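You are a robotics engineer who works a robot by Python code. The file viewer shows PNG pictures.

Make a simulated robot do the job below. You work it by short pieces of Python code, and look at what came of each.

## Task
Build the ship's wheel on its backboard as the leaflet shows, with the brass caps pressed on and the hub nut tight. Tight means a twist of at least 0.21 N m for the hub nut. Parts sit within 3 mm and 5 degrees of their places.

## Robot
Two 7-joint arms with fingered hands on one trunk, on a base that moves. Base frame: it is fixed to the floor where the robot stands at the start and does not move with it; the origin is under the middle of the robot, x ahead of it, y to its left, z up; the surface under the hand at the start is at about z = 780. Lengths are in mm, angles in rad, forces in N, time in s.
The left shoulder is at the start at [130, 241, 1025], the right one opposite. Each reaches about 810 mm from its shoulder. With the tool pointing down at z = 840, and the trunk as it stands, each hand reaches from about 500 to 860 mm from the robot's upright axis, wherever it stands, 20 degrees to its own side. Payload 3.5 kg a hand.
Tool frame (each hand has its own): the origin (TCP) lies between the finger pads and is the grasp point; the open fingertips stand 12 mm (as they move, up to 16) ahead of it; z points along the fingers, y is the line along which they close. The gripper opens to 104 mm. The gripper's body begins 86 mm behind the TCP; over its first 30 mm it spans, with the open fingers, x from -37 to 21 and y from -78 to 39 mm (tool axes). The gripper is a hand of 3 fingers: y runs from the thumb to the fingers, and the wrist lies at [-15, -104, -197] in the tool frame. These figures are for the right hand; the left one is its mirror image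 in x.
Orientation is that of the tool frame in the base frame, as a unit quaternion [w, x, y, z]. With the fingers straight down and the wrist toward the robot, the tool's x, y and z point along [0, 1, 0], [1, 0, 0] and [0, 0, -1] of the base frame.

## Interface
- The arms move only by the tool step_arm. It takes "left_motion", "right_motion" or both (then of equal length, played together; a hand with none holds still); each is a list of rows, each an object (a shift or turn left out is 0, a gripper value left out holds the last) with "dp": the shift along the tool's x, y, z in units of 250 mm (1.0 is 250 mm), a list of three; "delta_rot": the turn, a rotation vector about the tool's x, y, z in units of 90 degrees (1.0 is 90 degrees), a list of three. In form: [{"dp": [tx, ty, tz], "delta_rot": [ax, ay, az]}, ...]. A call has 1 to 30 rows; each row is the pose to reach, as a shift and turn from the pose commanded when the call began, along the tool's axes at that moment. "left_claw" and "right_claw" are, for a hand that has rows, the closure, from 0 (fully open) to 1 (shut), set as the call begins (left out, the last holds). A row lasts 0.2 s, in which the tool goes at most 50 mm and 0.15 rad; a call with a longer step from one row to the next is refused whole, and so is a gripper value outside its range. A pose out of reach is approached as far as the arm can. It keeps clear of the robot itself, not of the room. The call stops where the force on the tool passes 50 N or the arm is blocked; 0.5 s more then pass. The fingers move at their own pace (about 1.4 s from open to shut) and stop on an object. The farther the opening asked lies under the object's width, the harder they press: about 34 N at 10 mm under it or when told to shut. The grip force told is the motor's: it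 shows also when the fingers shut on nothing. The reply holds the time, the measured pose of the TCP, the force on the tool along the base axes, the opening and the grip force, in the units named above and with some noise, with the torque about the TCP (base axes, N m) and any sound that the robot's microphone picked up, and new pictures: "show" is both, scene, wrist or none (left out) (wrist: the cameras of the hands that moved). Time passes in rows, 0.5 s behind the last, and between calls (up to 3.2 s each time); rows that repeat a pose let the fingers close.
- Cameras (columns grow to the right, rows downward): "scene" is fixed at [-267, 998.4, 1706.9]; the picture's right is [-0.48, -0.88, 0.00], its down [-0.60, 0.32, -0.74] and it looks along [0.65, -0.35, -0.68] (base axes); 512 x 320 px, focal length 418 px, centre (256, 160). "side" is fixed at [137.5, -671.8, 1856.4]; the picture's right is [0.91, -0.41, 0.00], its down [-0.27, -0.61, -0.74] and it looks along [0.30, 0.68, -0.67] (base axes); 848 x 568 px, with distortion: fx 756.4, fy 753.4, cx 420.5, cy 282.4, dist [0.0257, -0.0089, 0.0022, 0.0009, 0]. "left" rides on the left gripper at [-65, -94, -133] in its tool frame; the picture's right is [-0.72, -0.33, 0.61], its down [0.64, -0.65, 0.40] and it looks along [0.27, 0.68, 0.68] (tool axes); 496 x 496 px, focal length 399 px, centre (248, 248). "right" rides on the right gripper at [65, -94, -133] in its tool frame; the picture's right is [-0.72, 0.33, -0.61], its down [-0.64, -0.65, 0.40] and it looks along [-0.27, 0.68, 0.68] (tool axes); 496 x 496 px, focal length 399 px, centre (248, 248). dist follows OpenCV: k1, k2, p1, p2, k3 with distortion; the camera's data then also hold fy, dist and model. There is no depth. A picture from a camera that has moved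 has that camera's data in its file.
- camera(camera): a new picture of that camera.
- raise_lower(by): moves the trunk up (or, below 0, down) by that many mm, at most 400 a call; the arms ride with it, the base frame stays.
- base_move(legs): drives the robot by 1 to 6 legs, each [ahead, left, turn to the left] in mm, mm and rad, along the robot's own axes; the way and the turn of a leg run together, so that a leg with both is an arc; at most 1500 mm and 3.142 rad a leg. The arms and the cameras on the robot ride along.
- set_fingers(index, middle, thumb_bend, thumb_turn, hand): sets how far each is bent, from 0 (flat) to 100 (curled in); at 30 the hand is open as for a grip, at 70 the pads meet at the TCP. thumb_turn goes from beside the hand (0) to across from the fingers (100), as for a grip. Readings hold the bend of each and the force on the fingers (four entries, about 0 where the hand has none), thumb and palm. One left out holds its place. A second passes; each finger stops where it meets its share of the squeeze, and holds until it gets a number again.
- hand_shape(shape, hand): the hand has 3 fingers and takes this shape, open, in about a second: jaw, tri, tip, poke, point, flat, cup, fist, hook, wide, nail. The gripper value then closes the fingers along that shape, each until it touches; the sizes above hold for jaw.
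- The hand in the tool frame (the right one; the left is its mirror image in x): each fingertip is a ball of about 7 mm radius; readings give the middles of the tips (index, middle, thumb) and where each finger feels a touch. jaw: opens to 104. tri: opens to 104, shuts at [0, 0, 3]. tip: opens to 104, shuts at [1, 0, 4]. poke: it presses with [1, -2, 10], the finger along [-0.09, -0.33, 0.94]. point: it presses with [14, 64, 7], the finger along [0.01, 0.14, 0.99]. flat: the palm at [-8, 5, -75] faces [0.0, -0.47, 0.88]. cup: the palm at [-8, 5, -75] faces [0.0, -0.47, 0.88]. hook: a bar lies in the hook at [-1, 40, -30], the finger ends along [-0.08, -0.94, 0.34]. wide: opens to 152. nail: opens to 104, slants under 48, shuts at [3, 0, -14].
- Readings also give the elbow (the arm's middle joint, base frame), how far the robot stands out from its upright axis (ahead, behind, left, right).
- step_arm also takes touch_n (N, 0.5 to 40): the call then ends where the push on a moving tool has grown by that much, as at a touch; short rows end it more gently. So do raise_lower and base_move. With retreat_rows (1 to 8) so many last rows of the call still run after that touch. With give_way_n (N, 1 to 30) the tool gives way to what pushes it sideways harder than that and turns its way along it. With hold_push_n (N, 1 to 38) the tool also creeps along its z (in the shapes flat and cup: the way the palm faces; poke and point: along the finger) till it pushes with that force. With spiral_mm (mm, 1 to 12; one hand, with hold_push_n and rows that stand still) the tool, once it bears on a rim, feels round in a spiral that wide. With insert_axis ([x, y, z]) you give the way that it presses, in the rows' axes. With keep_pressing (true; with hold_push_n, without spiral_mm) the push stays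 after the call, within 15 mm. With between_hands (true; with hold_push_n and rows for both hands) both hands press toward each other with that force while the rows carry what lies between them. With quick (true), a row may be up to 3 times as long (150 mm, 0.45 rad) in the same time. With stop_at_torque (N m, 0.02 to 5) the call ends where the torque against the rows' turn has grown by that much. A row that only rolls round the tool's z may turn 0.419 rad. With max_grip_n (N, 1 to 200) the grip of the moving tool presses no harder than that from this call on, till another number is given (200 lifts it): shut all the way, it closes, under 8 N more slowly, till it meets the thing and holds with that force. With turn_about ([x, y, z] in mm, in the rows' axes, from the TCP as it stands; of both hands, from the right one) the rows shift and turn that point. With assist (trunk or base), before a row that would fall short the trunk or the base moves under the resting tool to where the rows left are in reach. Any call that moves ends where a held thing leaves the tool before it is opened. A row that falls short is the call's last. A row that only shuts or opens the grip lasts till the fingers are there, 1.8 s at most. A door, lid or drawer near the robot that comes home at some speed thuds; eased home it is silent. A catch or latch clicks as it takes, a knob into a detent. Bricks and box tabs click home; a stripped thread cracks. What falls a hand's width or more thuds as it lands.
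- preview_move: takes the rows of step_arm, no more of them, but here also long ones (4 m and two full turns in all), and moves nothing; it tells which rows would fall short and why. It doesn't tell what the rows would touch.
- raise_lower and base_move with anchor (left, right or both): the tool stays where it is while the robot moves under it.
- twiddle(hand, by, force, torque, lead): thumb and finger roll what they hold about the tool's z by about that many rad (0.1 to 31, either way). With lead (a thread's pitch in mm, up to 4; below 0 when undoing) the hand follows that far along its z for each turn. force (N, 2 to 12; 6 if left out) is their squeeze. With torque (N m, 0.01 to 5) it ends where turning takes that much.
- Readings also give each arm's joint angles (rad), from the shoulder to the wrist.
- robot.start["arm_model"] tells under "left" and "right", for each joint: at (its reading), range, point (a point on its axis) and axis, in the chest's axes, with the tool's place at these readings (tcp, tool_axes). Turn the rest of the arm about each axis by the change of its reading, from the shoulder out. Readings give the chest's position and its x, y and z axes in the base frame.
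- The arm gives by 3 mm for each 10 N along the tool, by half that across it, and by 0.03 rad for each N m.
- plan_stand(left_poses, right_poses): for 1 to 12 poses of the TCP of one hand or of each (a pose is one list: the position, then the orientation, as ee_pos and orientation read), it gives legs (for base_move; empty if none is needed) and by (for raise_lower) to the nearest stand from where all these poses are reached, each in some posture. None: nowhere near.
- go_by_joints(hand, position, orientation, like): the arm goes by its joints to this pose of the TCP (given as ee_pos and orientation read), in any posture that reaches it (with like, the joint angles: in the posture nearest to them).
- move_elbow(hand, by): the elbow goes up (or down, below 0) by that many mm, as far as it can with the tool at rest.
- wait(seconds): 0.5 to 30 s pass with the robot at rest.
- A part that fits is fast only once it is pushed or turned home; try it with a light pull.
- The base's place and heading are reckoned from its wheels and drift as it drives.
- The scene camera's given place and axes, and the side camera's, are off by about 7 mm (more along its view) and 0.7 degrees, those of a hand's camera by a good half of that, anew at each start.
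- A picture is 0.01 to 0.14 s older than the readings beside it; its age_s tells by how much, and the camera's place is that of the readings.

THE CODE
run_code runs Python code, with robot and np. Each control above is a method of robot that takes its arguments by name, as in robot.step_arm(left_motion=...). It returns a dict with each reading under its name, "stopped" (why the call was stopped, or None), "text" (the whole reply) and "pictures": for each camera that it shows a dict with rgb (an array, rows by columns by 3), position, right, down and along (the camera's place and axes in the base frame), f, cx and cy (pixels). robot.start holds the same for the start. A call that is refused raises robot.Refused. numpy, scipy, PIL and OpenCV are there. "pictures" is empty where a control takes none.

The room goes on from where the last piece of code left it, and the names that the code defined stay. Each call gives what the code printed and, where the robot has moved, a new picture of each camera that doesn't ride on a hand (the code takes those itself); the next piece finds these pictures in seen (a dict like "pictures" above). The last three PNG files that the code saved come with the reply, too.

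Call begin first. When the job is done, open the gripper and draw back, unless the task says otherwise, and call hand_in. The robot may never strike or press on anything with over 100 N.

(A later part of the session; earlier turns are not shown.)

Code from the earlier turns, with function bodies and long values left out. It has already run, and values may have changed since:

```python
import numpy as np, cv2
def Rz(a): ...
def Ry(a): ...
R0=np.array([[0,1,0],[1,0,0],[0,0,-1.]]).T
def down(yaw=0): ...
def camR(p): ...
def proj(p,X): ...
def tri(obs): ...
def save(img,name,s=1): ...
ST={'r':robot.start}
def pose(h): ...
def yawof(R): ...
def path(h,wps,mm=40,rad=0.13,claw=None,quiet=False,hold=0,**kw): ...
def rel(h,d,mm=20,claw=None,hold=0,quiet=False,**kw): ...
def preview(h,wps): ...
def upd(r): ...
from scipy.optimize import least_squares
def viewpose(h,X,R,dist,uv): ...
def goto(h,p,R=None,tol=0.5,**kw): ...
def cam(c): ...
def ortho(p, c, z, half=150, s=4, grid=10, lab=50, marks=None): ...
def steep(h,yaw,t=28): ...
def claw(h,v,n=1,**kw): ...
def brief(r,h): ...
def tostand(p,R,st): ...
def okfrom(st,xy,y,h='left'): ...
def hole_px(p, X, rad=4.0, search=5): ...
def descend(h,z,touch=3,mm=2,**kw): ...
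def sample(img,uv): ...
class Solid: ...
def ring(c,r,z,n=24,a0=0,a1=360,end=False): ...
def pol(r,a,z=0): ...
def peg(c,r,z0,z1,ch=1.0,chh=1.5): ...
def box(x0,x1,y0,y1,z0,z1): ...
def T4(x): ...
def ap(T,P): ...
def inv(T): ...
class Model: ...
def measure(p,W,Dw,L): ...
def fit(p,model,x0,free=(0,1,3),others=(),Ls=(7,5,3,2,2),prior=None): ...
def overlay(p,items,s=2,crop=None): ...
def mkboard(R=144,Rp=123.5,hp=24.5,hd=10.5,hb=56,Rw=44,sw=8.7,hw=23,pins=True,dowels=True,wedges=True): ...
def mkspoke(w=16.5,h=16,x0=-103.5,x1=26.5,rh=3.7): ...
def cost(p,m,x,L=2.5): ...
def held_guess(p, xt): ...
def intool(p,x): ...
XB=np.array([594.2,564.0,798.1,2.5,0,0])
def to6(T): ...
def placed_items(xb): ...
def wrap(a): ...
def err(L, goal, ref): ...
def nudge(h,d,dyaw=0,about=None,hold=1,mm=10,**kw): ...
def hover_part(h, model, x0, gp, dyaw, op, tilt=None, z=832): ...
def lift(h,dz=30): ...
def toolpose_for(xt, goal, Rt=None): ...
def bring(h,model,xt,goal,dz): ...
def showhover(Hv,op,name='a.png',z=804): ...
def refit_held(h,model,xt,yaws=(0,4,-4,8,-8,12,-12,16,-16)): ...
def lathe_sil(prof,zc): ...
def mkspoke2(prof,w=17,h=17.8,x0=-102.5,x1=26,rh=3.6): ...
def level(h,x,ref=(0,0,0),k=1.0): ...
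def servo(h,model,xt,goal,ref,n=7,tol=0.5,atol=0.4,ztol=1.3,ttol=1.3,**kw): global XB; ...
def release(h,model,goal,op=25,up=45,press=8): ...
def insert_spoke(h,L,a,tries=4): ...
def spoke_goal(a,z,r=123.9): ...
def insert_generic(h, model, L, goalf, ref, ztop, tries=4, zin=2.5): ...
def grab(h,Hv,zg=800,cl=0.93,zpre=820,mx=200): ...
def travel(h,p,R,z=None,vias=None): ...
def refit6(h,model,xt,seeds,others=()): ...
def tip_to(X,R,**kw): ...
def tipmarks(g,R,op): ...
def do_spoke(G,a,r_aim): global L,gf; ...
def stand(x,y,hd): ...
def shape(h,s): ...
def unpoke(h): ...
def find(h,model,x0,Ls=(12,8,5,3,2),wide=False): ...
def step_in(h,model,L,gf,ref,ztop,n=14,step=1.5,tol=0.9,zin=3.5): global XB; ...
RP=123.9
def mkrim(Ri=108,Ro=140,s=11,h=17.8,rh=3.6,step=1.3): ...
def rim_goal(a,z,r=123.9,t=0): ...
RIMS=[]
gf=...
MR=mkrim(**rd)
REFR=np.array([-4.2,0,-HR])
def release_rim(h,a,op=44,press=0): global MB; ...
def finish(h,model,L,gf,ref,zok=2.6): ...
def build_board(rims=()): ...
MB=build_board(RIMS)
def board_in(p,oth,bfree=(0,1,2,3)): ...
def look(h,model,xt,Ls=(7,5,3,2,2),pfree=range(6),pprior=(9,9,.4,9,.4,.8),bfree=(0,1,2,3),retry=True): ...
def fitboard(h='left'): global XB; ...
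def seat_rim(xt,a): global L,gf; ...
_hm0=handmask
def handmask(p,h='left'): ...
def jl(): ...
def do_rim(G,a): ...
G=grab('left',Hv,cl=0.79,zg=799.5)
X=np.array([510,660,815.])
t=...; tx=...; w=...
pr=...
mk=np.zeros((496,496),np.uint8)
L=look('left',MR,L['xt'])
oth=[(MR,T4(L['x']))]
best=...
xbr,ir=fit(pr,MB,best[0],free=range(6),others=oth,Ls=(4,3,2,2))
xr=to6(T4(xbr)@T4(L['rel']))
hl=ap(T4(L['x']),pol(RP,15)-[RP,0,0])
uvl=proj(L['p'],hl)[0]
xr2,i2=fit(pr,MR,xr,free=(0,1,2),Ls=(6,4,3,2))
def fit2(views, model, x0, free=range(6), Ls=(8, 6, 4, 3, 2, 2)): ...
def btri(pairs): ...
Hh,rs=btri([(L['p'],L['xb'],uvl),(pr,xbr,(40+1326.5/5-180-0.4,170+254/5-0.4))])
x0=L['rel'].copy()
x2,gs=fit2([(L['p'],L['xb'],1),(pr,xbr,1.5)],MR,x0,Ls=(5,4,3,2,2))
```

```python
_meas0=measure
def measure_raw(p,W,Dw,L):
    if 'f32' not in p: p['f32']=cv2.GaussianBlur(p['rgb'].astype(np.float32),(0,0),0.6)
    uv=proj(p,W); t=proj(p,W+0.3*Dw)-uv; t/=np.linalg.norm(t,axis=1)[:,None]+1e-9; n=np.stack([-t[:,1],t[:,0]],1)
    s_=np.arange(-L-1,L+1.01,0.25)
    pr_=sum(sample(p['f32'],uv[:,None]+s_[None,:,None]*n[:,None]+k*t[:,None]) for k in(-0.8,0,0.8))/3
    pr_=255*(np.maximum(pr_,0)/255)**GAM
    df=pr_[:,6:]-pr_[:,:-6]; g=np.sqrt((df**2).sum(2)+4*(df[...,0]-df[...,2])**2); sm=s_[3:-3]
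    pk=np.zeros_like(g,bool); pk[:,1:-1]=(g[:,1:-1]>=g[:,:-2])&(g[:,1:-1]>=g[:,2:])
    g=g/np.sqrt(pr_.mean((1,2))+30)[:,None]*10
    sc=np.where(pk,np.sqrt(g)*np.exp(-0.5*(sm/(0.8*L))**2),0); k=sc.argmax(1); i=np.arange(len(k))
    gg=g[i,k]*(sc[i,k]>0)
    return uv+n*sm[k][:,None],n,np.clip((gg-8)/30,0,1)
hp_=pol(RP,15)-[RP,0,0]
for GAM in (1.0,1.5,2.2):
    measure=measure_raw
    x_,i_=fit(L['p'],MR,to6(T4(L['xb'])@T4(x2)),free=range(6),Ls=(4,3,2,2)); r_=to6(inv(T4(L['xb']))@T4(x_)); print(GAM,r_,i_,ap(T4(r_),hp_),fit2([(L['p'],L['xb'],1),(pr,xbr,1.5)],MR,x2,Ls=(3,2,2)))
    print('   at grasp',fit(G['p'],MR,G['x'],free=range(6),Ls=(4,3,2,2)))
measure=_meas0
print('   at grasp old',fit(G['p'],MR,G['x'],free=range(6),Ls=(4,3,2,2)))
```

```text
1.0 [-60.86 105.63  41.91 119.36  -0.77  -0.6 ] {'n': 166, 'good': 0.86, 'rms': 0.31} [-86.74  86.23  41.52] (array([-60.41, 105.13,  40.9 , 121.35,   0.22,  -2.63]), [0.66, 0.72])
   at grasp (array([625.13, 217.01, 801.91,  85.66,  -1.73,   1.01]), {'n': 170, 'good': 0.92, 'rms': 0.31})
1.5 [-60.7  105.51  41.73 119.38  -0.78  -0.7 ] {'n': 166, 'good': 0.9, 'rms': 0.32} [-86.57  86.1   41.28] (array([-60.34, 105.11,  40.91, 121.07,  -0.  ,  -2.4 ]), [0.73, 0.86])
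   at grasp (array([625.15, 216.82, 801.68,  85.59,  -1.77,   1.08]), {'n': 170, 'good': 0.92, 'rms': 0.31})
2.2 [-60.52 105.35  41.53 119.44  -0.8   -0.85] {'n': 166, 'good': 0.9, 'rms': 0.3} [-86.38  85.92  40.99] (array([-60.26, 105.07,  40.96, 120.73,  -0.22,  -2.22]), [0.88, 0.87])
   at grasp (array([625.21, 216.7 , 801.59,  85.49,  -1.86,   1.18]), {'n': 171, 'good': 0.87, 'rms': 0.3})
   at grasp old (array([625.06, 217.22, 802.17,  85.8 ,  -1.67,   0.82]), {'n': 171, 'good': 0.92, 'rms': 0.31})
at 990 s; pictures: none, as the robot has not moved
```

```python
GAM=2.2
for ms in (_meas0,measure_raw):
    measure=ms
    print(fit(L['p'],MB,L['xb'],free=range(6),others=[(MR,T4(L['x']))],Ls=(3,2,2)),fit(pr,MB,xbr,free=range(6),others=[(MR,T4(xr))],Ls=(3,2,2)))
measure=measure_raw
XBR=xbr.copy()
def lookR(rel_,model):
    global XBR
    p=cam('right'); p['hand']='right'; m=_hm0(p,'right')
    # hide the left hand: capsules round its fingers and palm
    tp,Rt=pose('left'); Tc=T4(XBR)@inv(T4(XB)); mk=np.zeros((496,496),np.uint8); tips=ST['r']['left_fingertips']
    for t,sg in zip(tips,(1,1,-1)):
        t=np.array(t); pts=[t,t+[0,9*sg,-11],t+[0,20*sg,-30],np.array([t[0],28*sg,-85]),np.array([0,-30,-130])]
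        W=ap(Tc,[tp+Rt@q for q in pts]); uv=proj(p,W); rad=11*399/((W[0]-p['position'])@p['along'])
        behind=((W[0]-ap(T4(XBR),rel_[:3]))@p['along'])>8
        for k in range(1 if behind else 0,4): cv2.line(mk,tuple(uv[k].round().astype(int)),tuple(uv[k+1].round().astype(int)),1,int(2*rad*(1 if k<2 else 1.3)))
    p['mask']=m|(mk>0)
    XBR,i_=fit(p,MB,XBR,free=range(6),others=[(model,T4(XBR)@T4(rel_))],Ls=(4,3,2),prior=(3,3,1,3,.3,.3))
    return p,i_
_look1=look
def look2(h,model,xt,**kw):
    L=_look1(h,model,xt,**kw); p2,ir=lookR(L['rel'],model)
    x2,gs=fit2([(L['p'],L['xb'],1),(p2,XBR,1.5)],model,L['rel'],Ls=(5,4,3,2,2))
    L['rel']=x2; L['x']=to6(T4(L['xb'])@T4(x2)); L['xt']=intool(L['p'],L['x']); L['i1']=dict(good=min(gs),gs=gs); L['p2']=p2; L['ir']=ir
    return L
def step_in(h,model,L,gf,ref,ztop,n=14,step=1.5,tol=0.9,zin=3.5):
    global XB
    blocked=0
    for k in range(n):
        d,da,c=err(L,gf(0),ref); F=np.array(ST['r'].get(h+'_mean force',[0,0,0])); fl=np.hypot(*F[:2]); z=-d[2]
        if z<ztop-zin and F[2]<2.5: print('in'); L['ok']=True; return L
        if L['i1']['good']<0.55 or np.abs(L['x'][4:]).max()>7: break
        e=np.hypot(*d[:2]); dz=-step if (e<tol and abs(da)<1.0 and F[2]<1.0) else 0
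        dxy=np.clip(d[:2]*0.6,-1.5,1.5)
        if z>ztop+4 and e<1.5: dz=-min(3,z-ztop-2.5)
        if fl>1.8 and z<ztop+0.5: dxy=F[:2]/fl*min(1.0,0.3*fl); dz=-step
        if F[2]>2.5: dz=2; blocked+=1
        if blocked>2: rel(h,(0,0,3),quiet=True); print('blocked'); break
        nudge(h,np.r_[dxy,dz],da*0.5,c)
        L=look(h,model,L['xt']); XB=L['xb'].copy(); d,da,c=err(L,gf(0),ref); F=np.array(ST['r'][h+'_mean force'])
        print(' st',d,round(da,2),L['x'][4:],L['i1']['good'],F,pose(h)[0][2])
    L['ok']=-err(L,gf(0),ref)[0][2]<ztop-zin and F[2]<2.5; return L
look=look2
L=servo('left',MR,L['xt'],gf(21.5),REFR,tol=0.7,atol=0.7,n=6,ttol=1.8)
L=step_in('left',MR,L,gf,REFR,18,n=6,step=2.5,zin=3.5,tol=1.1)
if L['ok']: L=step_in('left',MR,L,gf,REFR,11,n=10)
save(np.hstack([overlay(L['p2'],[(MR,to6(T4(XBR)@T4(L['rel']))),(MB,XBR)],4,(40,170,220,350)),overlay(L['p'],[(MR,L['x']),(MB,L['xb'])],4,(190,190,420,370))]),'a.png')
```

```text
(array([572.26, 560.86, 796.21,   1.82,  -0.14,  -0.19]), {'n': 1831, 'good': 0.69, 'rms': 0.5}) (array([570.34, 560.45, 803.57,   1.95,   0.5 ,  -0.07]), {'n': 2200, 'good': 0.67, 'rms': 0.51})
(array([572.55, 560.5 , 795.98,   1.87,  -0.27,  -0.28]), {'n': 1835, 'good': 0.61, 'rms': 0.44}) (array([571.51, 561.68, 801.85,   1.82,   0.29,  -0.17]), {'n': 2225, 'good': 0.59, 'rms': 0.49})
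 err [-2.3   1.44 -3.85] -0.77 tilt [-0.34 -2.49] 0.86 0.57 1823 board [572.18 561.21 796.35   1.9 ]
 err [ 0.27 -0.   -0.09] -0.32 tilt [ 0.05 -0.29] 0.82 0.56 1823 board [572.01 561.05 795.88   1.96]
 st [  0.29   0.28 -18.49] 0.57 [-0.26  0.14] 0.79 [ 0.07  0.19 -0.39] 824.3
 st [  1.25  -0.36 -16.57] 0.17 [-0.21  0.11] 0.72 [ 0.23  0.19 -0.43] 822.2
 st [  0.32  -0.05 -16.51] -0.18 [-0.32 -0.19] 0.79 [ 0.11 -0.01 -0.29] 822.3
 st [ -0.4    0.58 -13.95] 0.1 [-0.32 -0.07] 0.76 [-0.66 -0.21 -0.27] 818.5
in
 st [  0.43  -0.09 -11.9 ] 0.03 [-0.31  0.02] 0.8 [-0.09 -0.33 -0.18] 816.7
 st [  0.43   0.06 -10.58] 0.1 [-0.21  0.09] 0.84 [ 0.   -0.01 -0.3 ] 815.3
 st [  0.28  -0.38 -10.26] -0.36 [-0.4   0.19] 0.8 [-2.32 -0.48  0.39] 816.1
 st [ 0.34 -0.35 -8.53] -0.34 [-0.43  0.05] 0.78 [-0.46  0.08 -0.49] 813.7
 st [ 0.36 -0.16 -7.16] -0.1 [-0.33  0.21] 0.77 [-0.12  0.45 -0.37] 813.3
in
at 1002 s; pictures: scene, side, a.png
```

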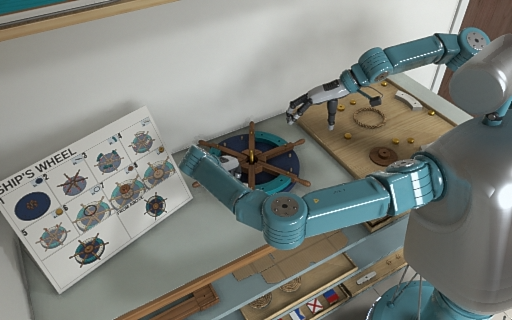

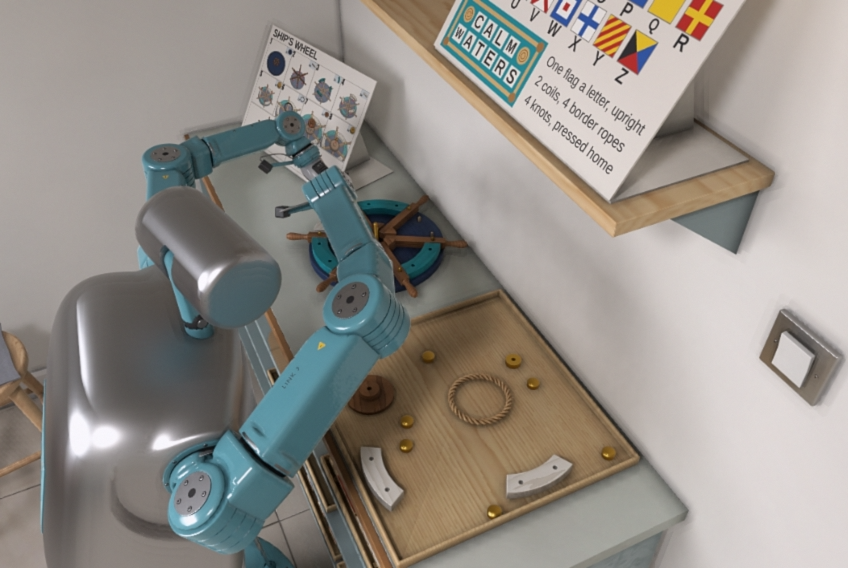

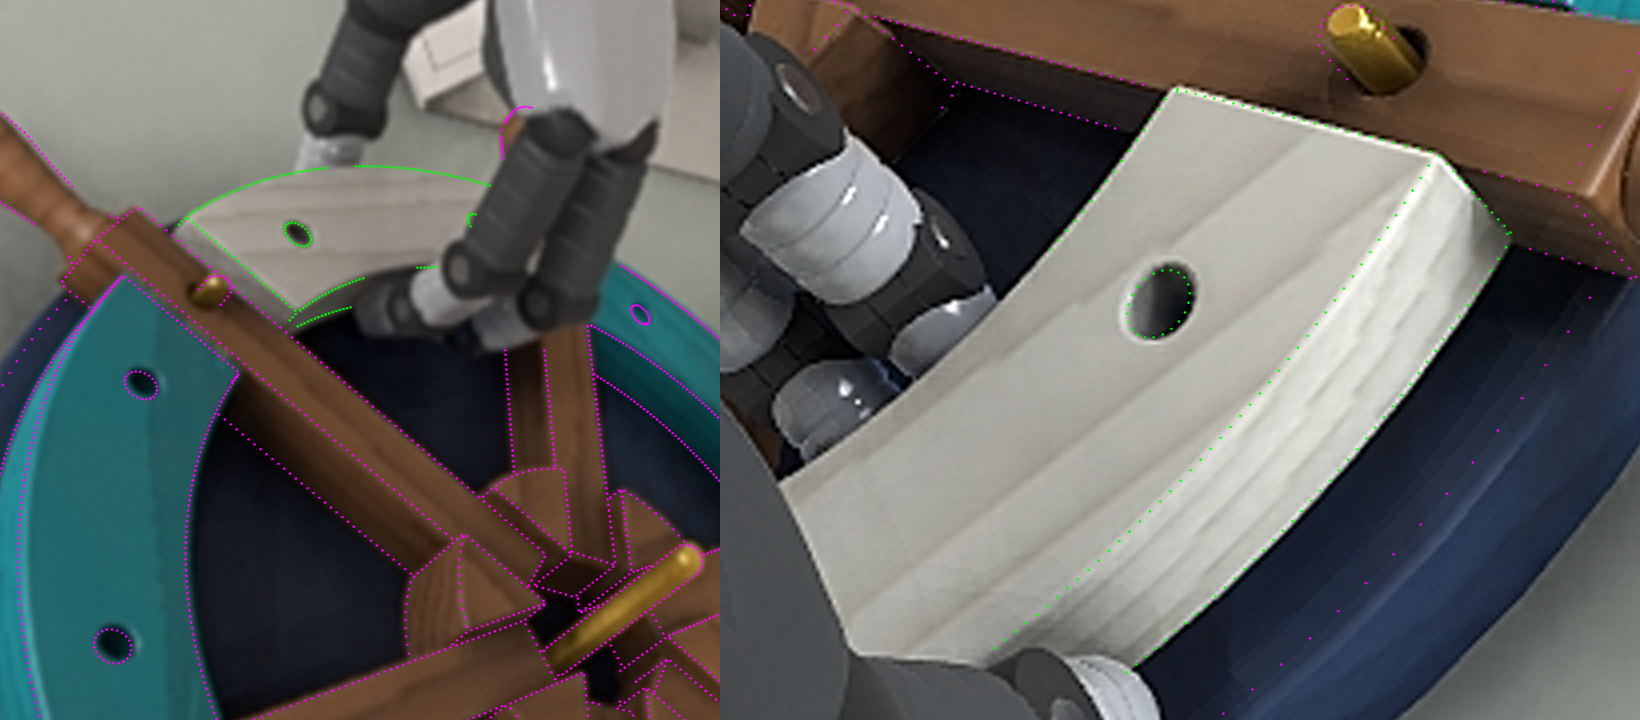

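```python
_fit0=fit
def fit(p,model,*a_,**k_):
    global measure
    measure=measure_raw if getattr(model,'lin',False) else _meas0
    try: return _fit0(p,model,*a_,**k_)
    finally: measure=measure_raw
MR.lin=True
r=rel('left',(0,0,-9),mm=1,touch_n=4); L=look('left',MR,L['xt']); print(err(L,gf(0),REFR)[:2],L['x'][4:],ST['r'].get('left_touch'))
claw('left',1-44/104,4); rel('left',(0,0,30),mm=6,quiet=True)
def press_top(h,X,R,f=10,op=0.9,ztcp=816.5):
    claw(h,op,3); goto(h,(X[0],X[1],ztcp+20),R,mm=15); r=rel(h,(0,0,-24),mm=1.5,touch_n=3,quiet=True); z1=pose(h)[0][2]
    r=rel(h,(0,0,0),hold=6,hold_push_n=f,quiet=True); print('pressed: touch at',z1,'end',pose(h)[0][2],r[h+'_wrist_force'],r['stopped']); rel(h,(0,0,30),mm=6,quiet=True)
X=ap(T4(XB),pol(122,120)); press_top('left',X,down(XB[3]+120-180),ztcp=826)
claw('left',1-44/104,2); rel('left',(0,0,10),quiet=True)
p,xb=fitboard(); p2,ir=lookR(rim_goal(120,0),MR); x2,gs=fit2([(p,xb,1),(p2,XBR,1.5)],MR,rim_goal(120,0),Ls=(4,3,2,2)); print(x2,rim_goal(120,0),gs)
save(np.hstack([overlay(p2,[(MR,to6(T4(XBR)@T4(x2))),(MB,XBR)],4,(40,170,220,350)),overlay(p,[(MR,to6(T4(xb)@T4(x2))),(MB,xb)],3,(190,230,470,470))]),'a.png')
```

```text
[l] t=1004 p=[506.1 667.6 810.2] yaw=-56.8 z=[0.039, -0.053] F=[-1.8, 2.0, 0.3] T=[0.04, 0.02, -0.06] op=29.3 g=24.6 elb_z=1012 STOP:stopped in row 4 (left hand): the force on the tool changed by as much as was asked; the commanded pose now li 
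(array([ 0.18,  0.39, -3.88]), np.float64(0.18007187054703877)) [0.38 1.25] [[-6.8, 17.9, 2.7], [12.2, 18.5, 2.9], [0.4, -16.8, 2.9]]
pressed: touch at 827.8 end 827.9 [1.0, -0.3, 10.4] None
board [571.62 561.22 796.48   1.76] {'n': 2002, 'good': 0.67, 'rms': 0.46}
[-62.12 107.23  16.06 120.46   1.03  -0.26] [-61.95 107.3   16.2  120.     0.     0.  ] [0.94, 0.95]
at 1019 s; pictures: scene, side, a.png
```

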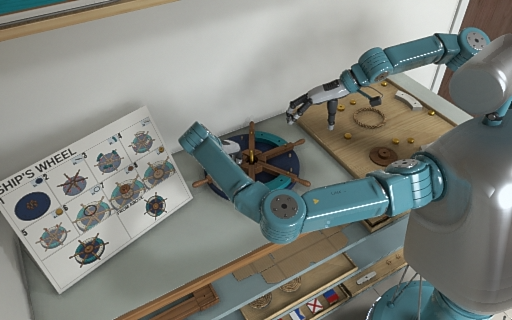

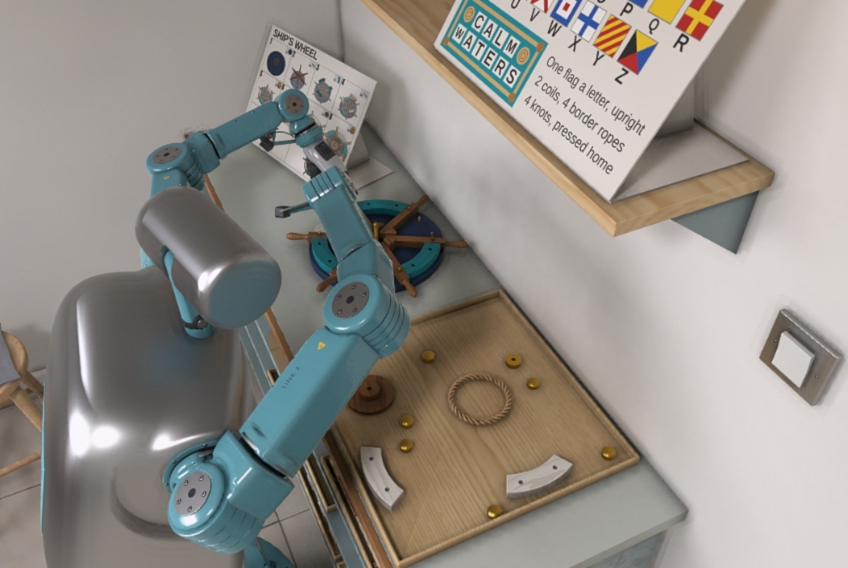

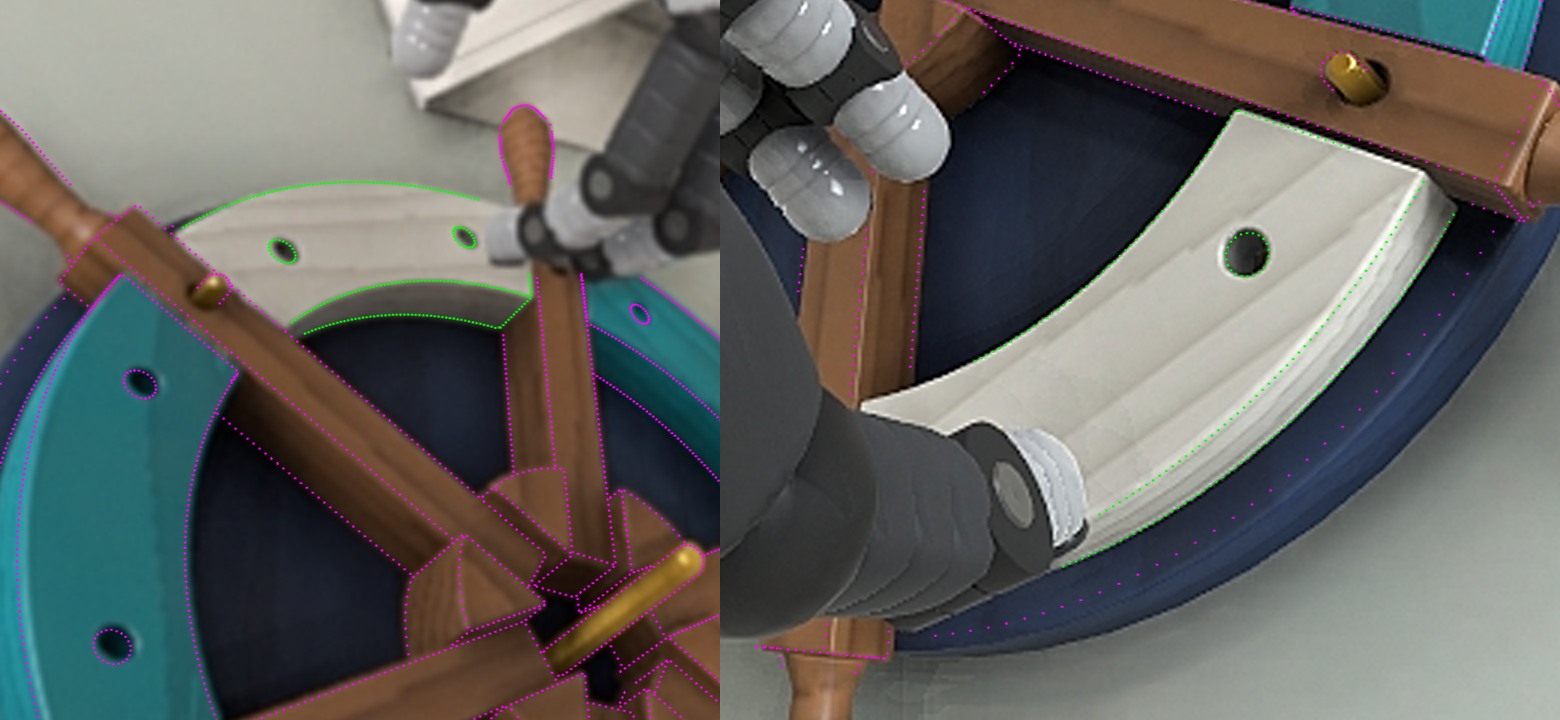

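```python
RIMS.append(120); MB=build_board(RIMS); look=_look1
goto('left',pose('left')[0]+[0,0,40])
RPARK=((380,-330,1050),down(0))
r=path('right',[((470,200,1030),down(50)),((480,0,1030),down(30))])
R=steep('right',20,25); t=viewpose('right',(380,-20,795),R,330,(135,240)); print(t,preview('right',[(t,R)])['text'][:200])
if 'every row' in preview('right',[(t,R)])['text']:
    goto('right',t,R); upd(robot.wait(seconds=0.5)); q=cam('right'); save(np.hstack([cv2.resize(q['rgb'],(744,744),interpolation=cv2.INTER_CUBIC),ortho(q,(390,0),802,(93,93),4)]),'a.png')
r=path('right',[RPARK])
for st in [(-9,155,-4),(-9,155,-25),(-100,50,-10),(-100,0,-10),(-100,-50,-10),(-150,0,-10),(-150,50,-20)]:
    print(st,[('every row' in preview('left',[((560,420,930),down(0))]+[tostand((*xy,z),down(y_),st) for z in (900,800)])['text']) for xy,y_ in [((360,5),2),((360,5),-50),((587,-104),-88)]])
```

```text
[r] t=1024 p=[ 479.5    0.8 1029.8] yaw=30.1 z=[0.002, 0.003] F=[0.4, -0.1, -0.1] T=[-0.03, -0.01, 0.01] op=103.6 g=0.1 elb_z=1155  
[368.65 -85.67 955.21] every row is in reach
right fingertips at the last pose, as now bent (base frame): [[414.0, -61.0, 930.0], [420.0, -77.0, 927.0], [317.0, -104.0, 979.0]]
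[r] t=1028 p=[ 377.3 -329.1 1051. ] yaw=0.2 z=[0.0, -0.003] F=[0.1, -1.2, 0.8] T=[0.05, -0.04, 0.0] op=103.6 g=0.0 elb_z=1030  
(-9, 155, -4) [True, True, False]
(-9, 155, -25) [True, False, True]
(-100, 50, -10) [True, True, True]
(-100, 0, -10) [True, True, True]
(-100, -50, -10) [False, True, True]
(-150, 0, -10) [True, True, False]
(-150, 50, -20) [True, True, False]
at 1028 s; pictures: scene, side, a.png
```

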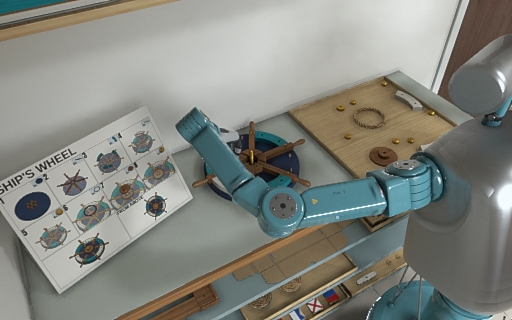

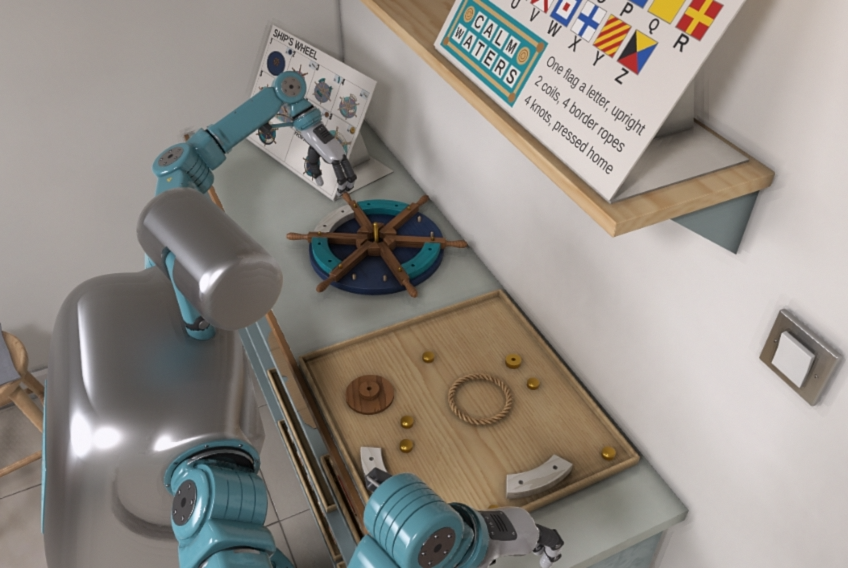

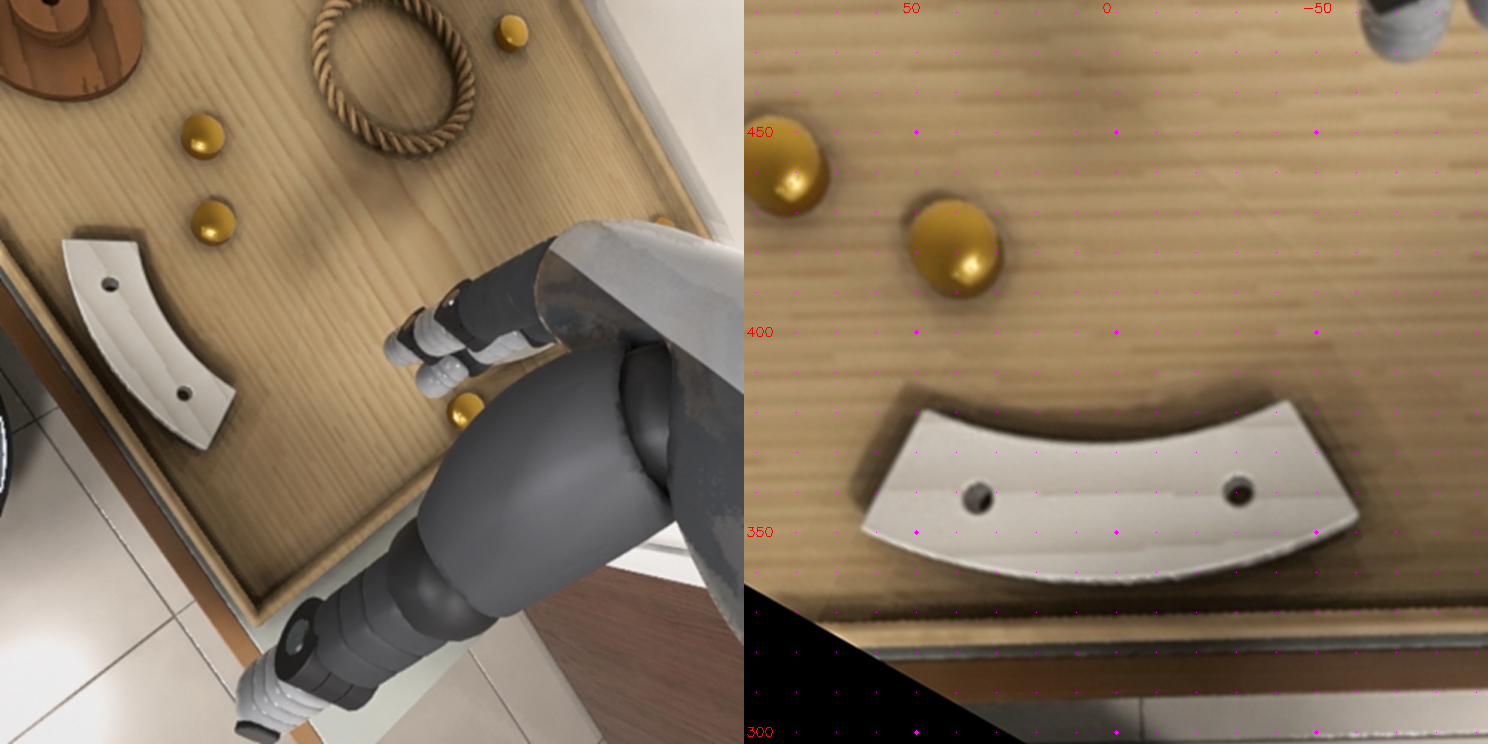

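```python
travel('left',(560,420,930),down(0),z=930)
stand(-95,50,-10)
claw('left',1-41/104,2); travel('left',(368,-40,860),down(20)); jl()
p,x,i1=find('left',MR,(352,3,802,181.5),wide=True); print(x,i1)
g=ap(T4(x),pol(RP,19.5)-[RP,0,0]); Hv=dict(p=p,x=x,g=g,R=down(x[3]-180+19.5),model=MR); showhover(Hv,40,z=802)
```

```text
stand None [-94.6, 47.1, -0.164] [500.9, 260.8, 929.9] [243.6, -466.0, 1051.6]
joint margins [0.63 0.41 0.81 0.58 1.39 0.28 0.62] elbow [353.1, 194.5, 1130.8]
[355.86   1.18 802.   182.31   0.     0.  ] {'n': 237, 'good': 0.92, 'rms': 0.33}
at 1042 s; pictures: scene, side, a.png
```

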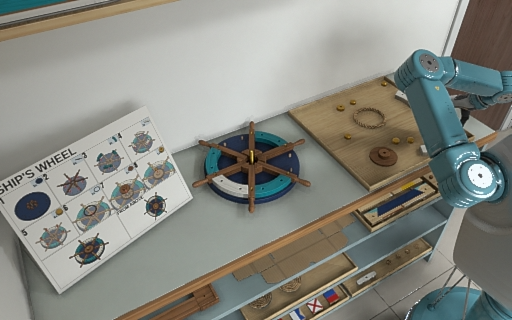

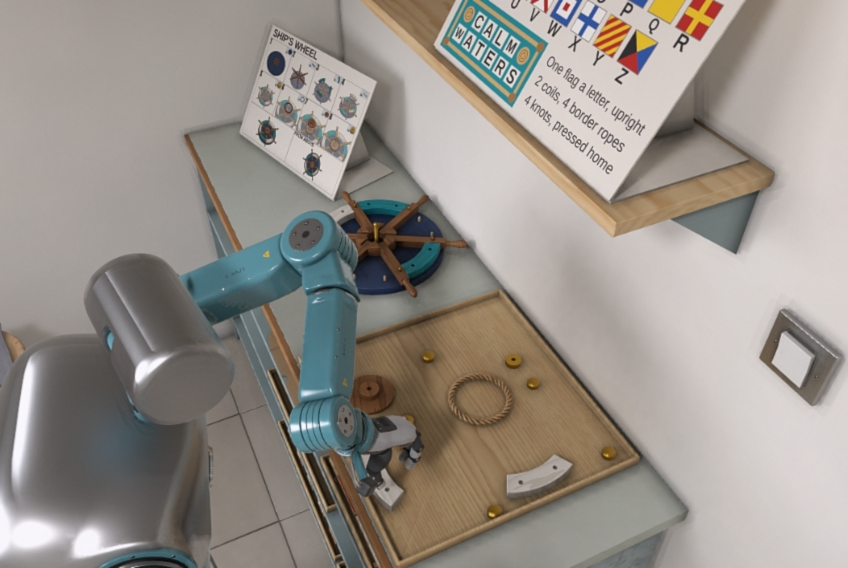

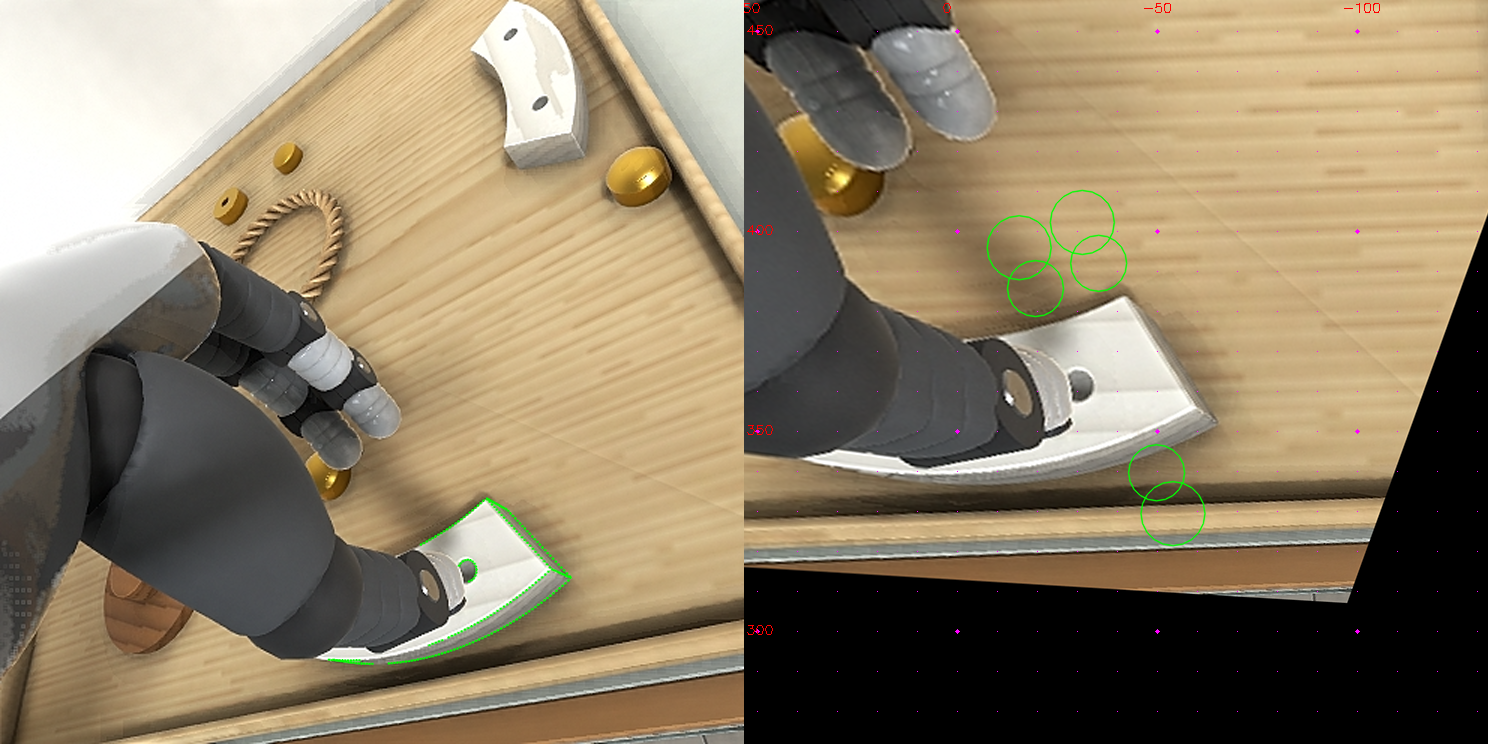

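```python
g=Hv['g']+[1.2,0.4,0]
goto('left',(g[0],g[1],835),Hv['R']); goto('left',(g[0],g[1],820),Hv['R'],mm=8)
r=descend('left',806,touch=2,mm=1); print(r.get('left_touch'))
r=rel('left',(6,0,-1.5),mm=1,touch_n=5); r=rel('left',(9,0,-1.5),mm=1,touch_n=5); print(r.get('left_touch'))
r=descend('left',801,touch=3,mm=1)
r=claw('left',0.76,3); brief(r,'left')
r=rel('left',(34,-4,0.5),mm=2,touch_n=8)
claw('left',1-44/104,3); rel('left',(0,0,55),mm=8,quiet=True)
goto('left',(400,-5,860),down(5))
p,x,i1=find('left',MR,(400,-3,802,186),wide=True); print(x,i1)
Hv=dict(p=p,x=x,g=x[:3].copy(),R=down(x[3]-180),model=MR); showhover(Hv,43,z=802)
```

```text
[l] t=1049 p=[367.3 -38.4 806.4] yaw=21.9 z=[0.0, 0.0] F=[-0.4, -0.1, 0.5] T=[-0.03, -0.02, 0.0] op=41.1 g=0.0 elb_z=1085  
None
[l] t=1051 p=[374.7 -41.  804. ] yaw=21.9 z=[-0.001, -0.002] F=[-0.3, -0.7, -0.9] T=[0.02, -0.01, 0.0] op=41.1 g=0.1 elb_z=1085  
[l] t=1053 p=[383.  -39.  803.7] yaw=21.9 z=[-0.001, -0.002] F=[0.2, 0.1, -0.7] T=[0.0, 0.01, 0.0] op=41.1 g=0.0 elb_z=1083  
None
[l] t=1054 p=[382.7 -38.8 800.8] yaw=21.9 z=[-0.001, -0.002] F=[0.1, 0.5, -0.5] T=[0.01, -0.01, 0.01] op=41.1 g=0.1 elb_z=1080  
[l] t=1056 p=[382.7 -38.8 801. ] yaw=21.9 z=[0.0, 0.0] F=[-0.8, -0.1, 0.3] T=[-0.01, 0.03, -0.01] op=27.6 g=5.9 elb_z=1080  
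[l] t=1060 p=[417.3 -44.1 799.7] yaw=21.9 z=[-0.001, -0.002] F=[0.2, -1.0, -0.4] T=[0.01, -0.02, -0.03] op=27.2 g=4.3 elb_z=1076  
[396.64   1.19 802.   196.97   0.     0.  ] {'n': 313, 'good': 0.84, 'rms': 0.36}
at 1066 s; pictures: scene, side, a.png
```

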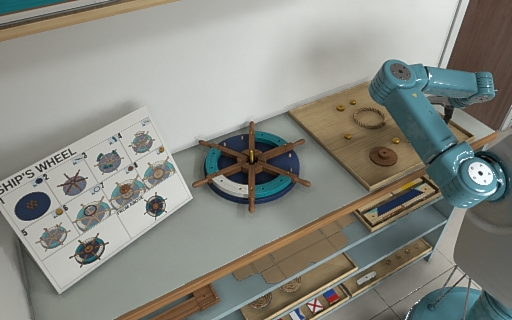

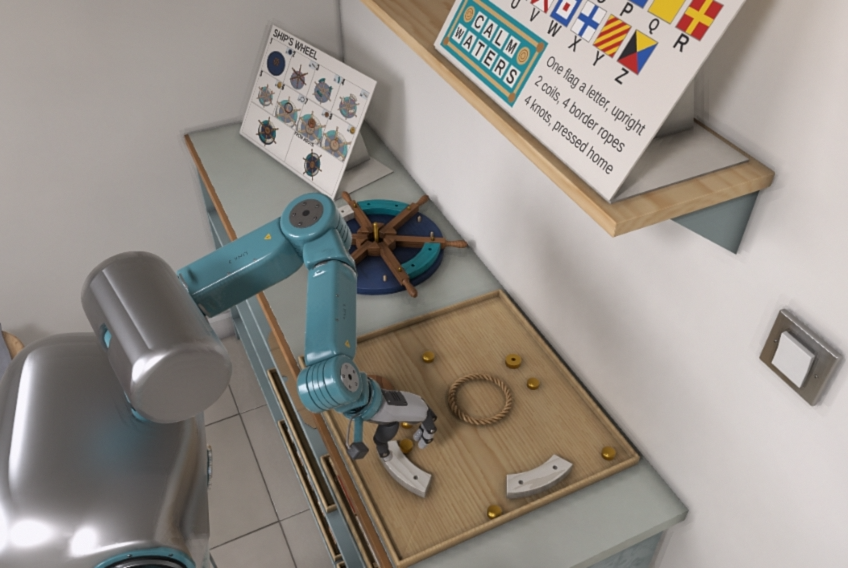

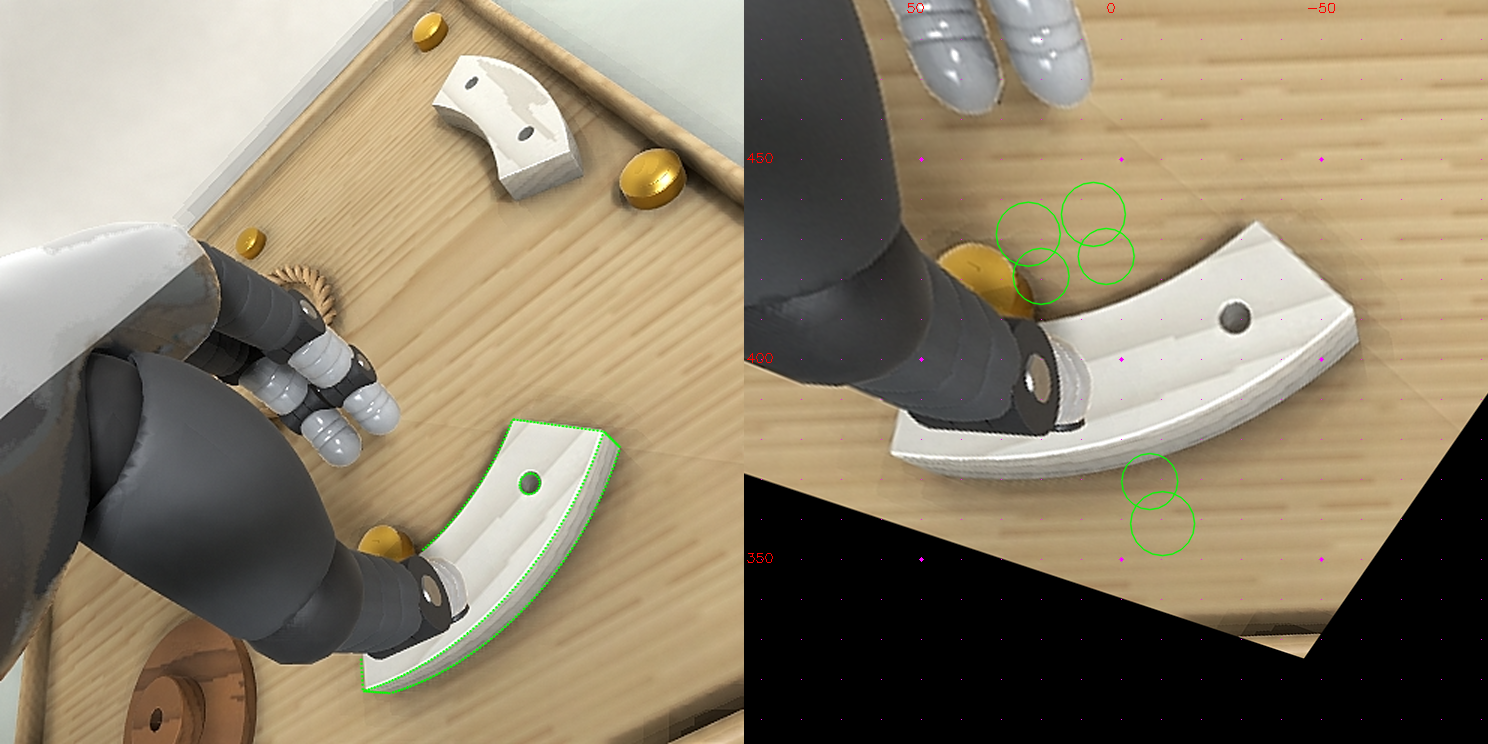

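```python
import inspect
print(Hv)
print(pose('left'))
```

```text
{'p': {'position': array([317.01, -77.29, 987.93]), 'right': array([-0.26, -0.75, -0.61]), 'down': array([-0.71,  0.57, -0.41]), 'along': array([ 0.66,  0.33, -0.68]), 'f': 399.1, 'cx': 248.0, 'cy': 248.0, 'age_s': 0.104, 'rgb': array([[[220, 217, 209],
        [220, 219, 209],
        [219, 218, 208],
        ...,
        [222, 230, 219],
        [224, 231, 220],
        [224, 229, 220]],

       [[220, 216, 208],
        [221, 219, 209],
        [219, 218, 208],
        ...,
        [224, 231, 220],
        [223, 230, 218],
        [223, 229, 218]],

       [[221, 217, 209],
        [219, 216, 207],
        [220, 217, 208],
        ...,
        [224, 230, 219],
        [223, 229, 218],
        [224, 231, 220]],

       ...,

       [[174, 181, 170],
        [173, 179, 169],
        [172, 179, 169],
        ...,
        [201, 174, 132],
        [200, 174, 131],
        [199, 173, 129]],

       [[173, 180, 170],
        [172, 179, 169],
        [174, 180, 171],
        ...,
        [196, 170, 127],
        [194, 168, 125],
        [200, 173, 129]],

       [[174, 181, 171],
        [174, 181, 171],
        [175, 181, 171],
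        ...,
        [191, 166, 124],
        [194, 169, 125],
        [185, 158, 115]]], shape=(496, 496, 3), dtype=uint8), 'Rt': array([[-0.09,  1.  , -0.  ],
       [ 1.  ,  0.09,  0.  ],
       [ 0.  , -0.  , -1.  ]]), 'tcp': array([400.5,  -6.3, 862.2]), 'Rt_read': array([[-0.09,  1.  ,  0.  ],
       [ 1.  ,  0.09,  0.  ],
       [ 0.  ,  0.  , -1.  ]]), 'raw': {'position': array([312.7, -78.7, 992.4]), 'right': array([-0.26, -0.74, -0.61]), 'down': array([-0.71,  0.58, -0.4 ]), 'along': array([ 0.66,  0.33, -0.68]), 'f': 399.1, 'cx': 248.0, 'cy': 248.0, 'age_s': 0.104, 'rgb': array([[[220, 217, 209],
        [220, 219, 209],
        [219, 218, 208],
        ...,
        [222, 230, 219],
        [224, 231, 220],
        [224, 229, 220]],

       [[220, 216, 208],
        [221, 219, 209],
        [219, 218, 208],
        ...,
        [224, 231, 220],
        [223, 230, 218],
        [223, 229, 218]],

       [[221, 217, 209],
        [219, 216, 207],
        [220, 217, 208],
        ...,
        [224, 230, 219],
        [223, 229, 218],
        [224, 231, 220]],

       ...,

       [[174, 181, 170],
        [173, 179, 169],
        [172, 179, 169],
        ...,
        [201, 174, 132],
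        [200, 174, 131],
        [199, 173, 129]],

       [[173, 180, 170],
        [172, 179, 169],
        [174, 180, 171],
        ...,
        [196, 170, 127],
        [194, 168, 125],
        [200, 173, 129]],

       [[174, 181, 171],
        [174, 181, 171],
        [175, 181, 171],
        ...,
        [191, 166, 124],
        [194, 169, 125],
        [185, 158, 115]]], shape=(496, 496, 3), dtype=uint8), 'Rt': array([[-0.09,  1.  , -0.  ],
       [ 1.  ,  0.09,  0.  ],
       [ 0.  , -0.  , -1.  ]]), 'tcp': array([400.5,  -6.3, 862.2]), 'Rt_read': array([[-0.09,  1.  ,  0.  ],
       [ 1.  ,  0.09,  0.  ],
       [ 0.  ,  0.  , -1.  ]])}, 'hand': 'left', 'mask': array([[False, False, False, ..., False, False, False],
       [False, False, False, ..., False, False, False],
       [False, False, False, ..., False, False, False],
       ...,
       [False, False, False, ..., False, False, False],
       [False, False, False, ..., False, False, False],
       [False, False, False, ..., False, False, False]], shape=(496, 496)), 'f32': array([[[220.11, 217.44, 208.77],
        [220.06, 218.44, 208.78],
        [219.5 , 218.26, 208.55],
        ...,
        [222.84, 230.33, 219.33],
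        [223.5 , 230.33, 219.33],
        [223.66, 229.56, 219.33]],

       [[220.27, 217.06, 208.44],
        [220.22, 218.03, 208.5 ],
        [219.53, 217.93, 208.27],
        ...,
        [223.53, 230.38, 219.38],
        [223.28, 229.99, 218.61],
        [223.28, 229.56, 218.56]],

       [[220.05, 216.61, 208.17],
        [219.47, 216.64, 207.53],
        [219.47, 216.89, 207.61],
        ...,
        [223.44, 229.45, 218.42],
        [223.19, 229.27, 218.19],
        [223.61, 229.94, 219.  ]],

       ...,

       [[173.28, 180.06, 169.51],
        [172.7 , 179.23, 169.12],
        [172.54, 179.29, 169.46],
        ...,
        [200.4 , 173.93, 131.85],
        [199.69, 173.59, 130.54],
        [199.6 , 173.59, 129.83]],

       [[173.06, 180.  , 169.89],
        [172.85, 179.6 , 169.69],
        [173.36, 179.64, 170.22],
        ...,
        [196.25, 170.3 , 127.66],
        [195.58, 169.55, 126.36],
        [196.58, 170.08, 126.47]],

       [[173.56, 180.56, 170.55],
        [173.61, 180.43, 170.49],
        [174.1 , 180.27, 170.66],
        ...,
        [193.31, 167.97, 125.36],
        [193.15, 167.54, 124.16],
        [191.37, 164.94, 121.5 ]]], shape=(496, 496, 3), dtype=float32)}, 'x': array([396.64,   1.19, 802.  , 196.97,   0.  ,   0.  ]), 'g': array([396.64,   1.19, 802.  ]), 'R': array([[-0.29,  0.96,  0.  ],
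       [ 0.96,  0.29,  0.  ],
       [ 0.  ,  0.  , -1.  ]]), 'model': <Model object at 0x7f776518e040>}
(array([400.5,  -6.3, 862.2]), array([[-0.09,  1.  ,  0.  ],
       [ 1.  ,  0.09,  0.  ],
       [ 0.  ,  0.  , -1.  ]]))
at 1066 s; pictures: none, as the robot has not moved
```

```python
p,x,i1=find('left',MR,Hv['x']); print(x,i1)
Hv['p']=p
showhover(Hv,44)
```

```text
[396.57   1.15 802.   196.95   0.     0.  ] {'n': 314, 'good': 0.83, 'rms': 0.35}
at 1067 s; pictures: scene, side, a.png
```

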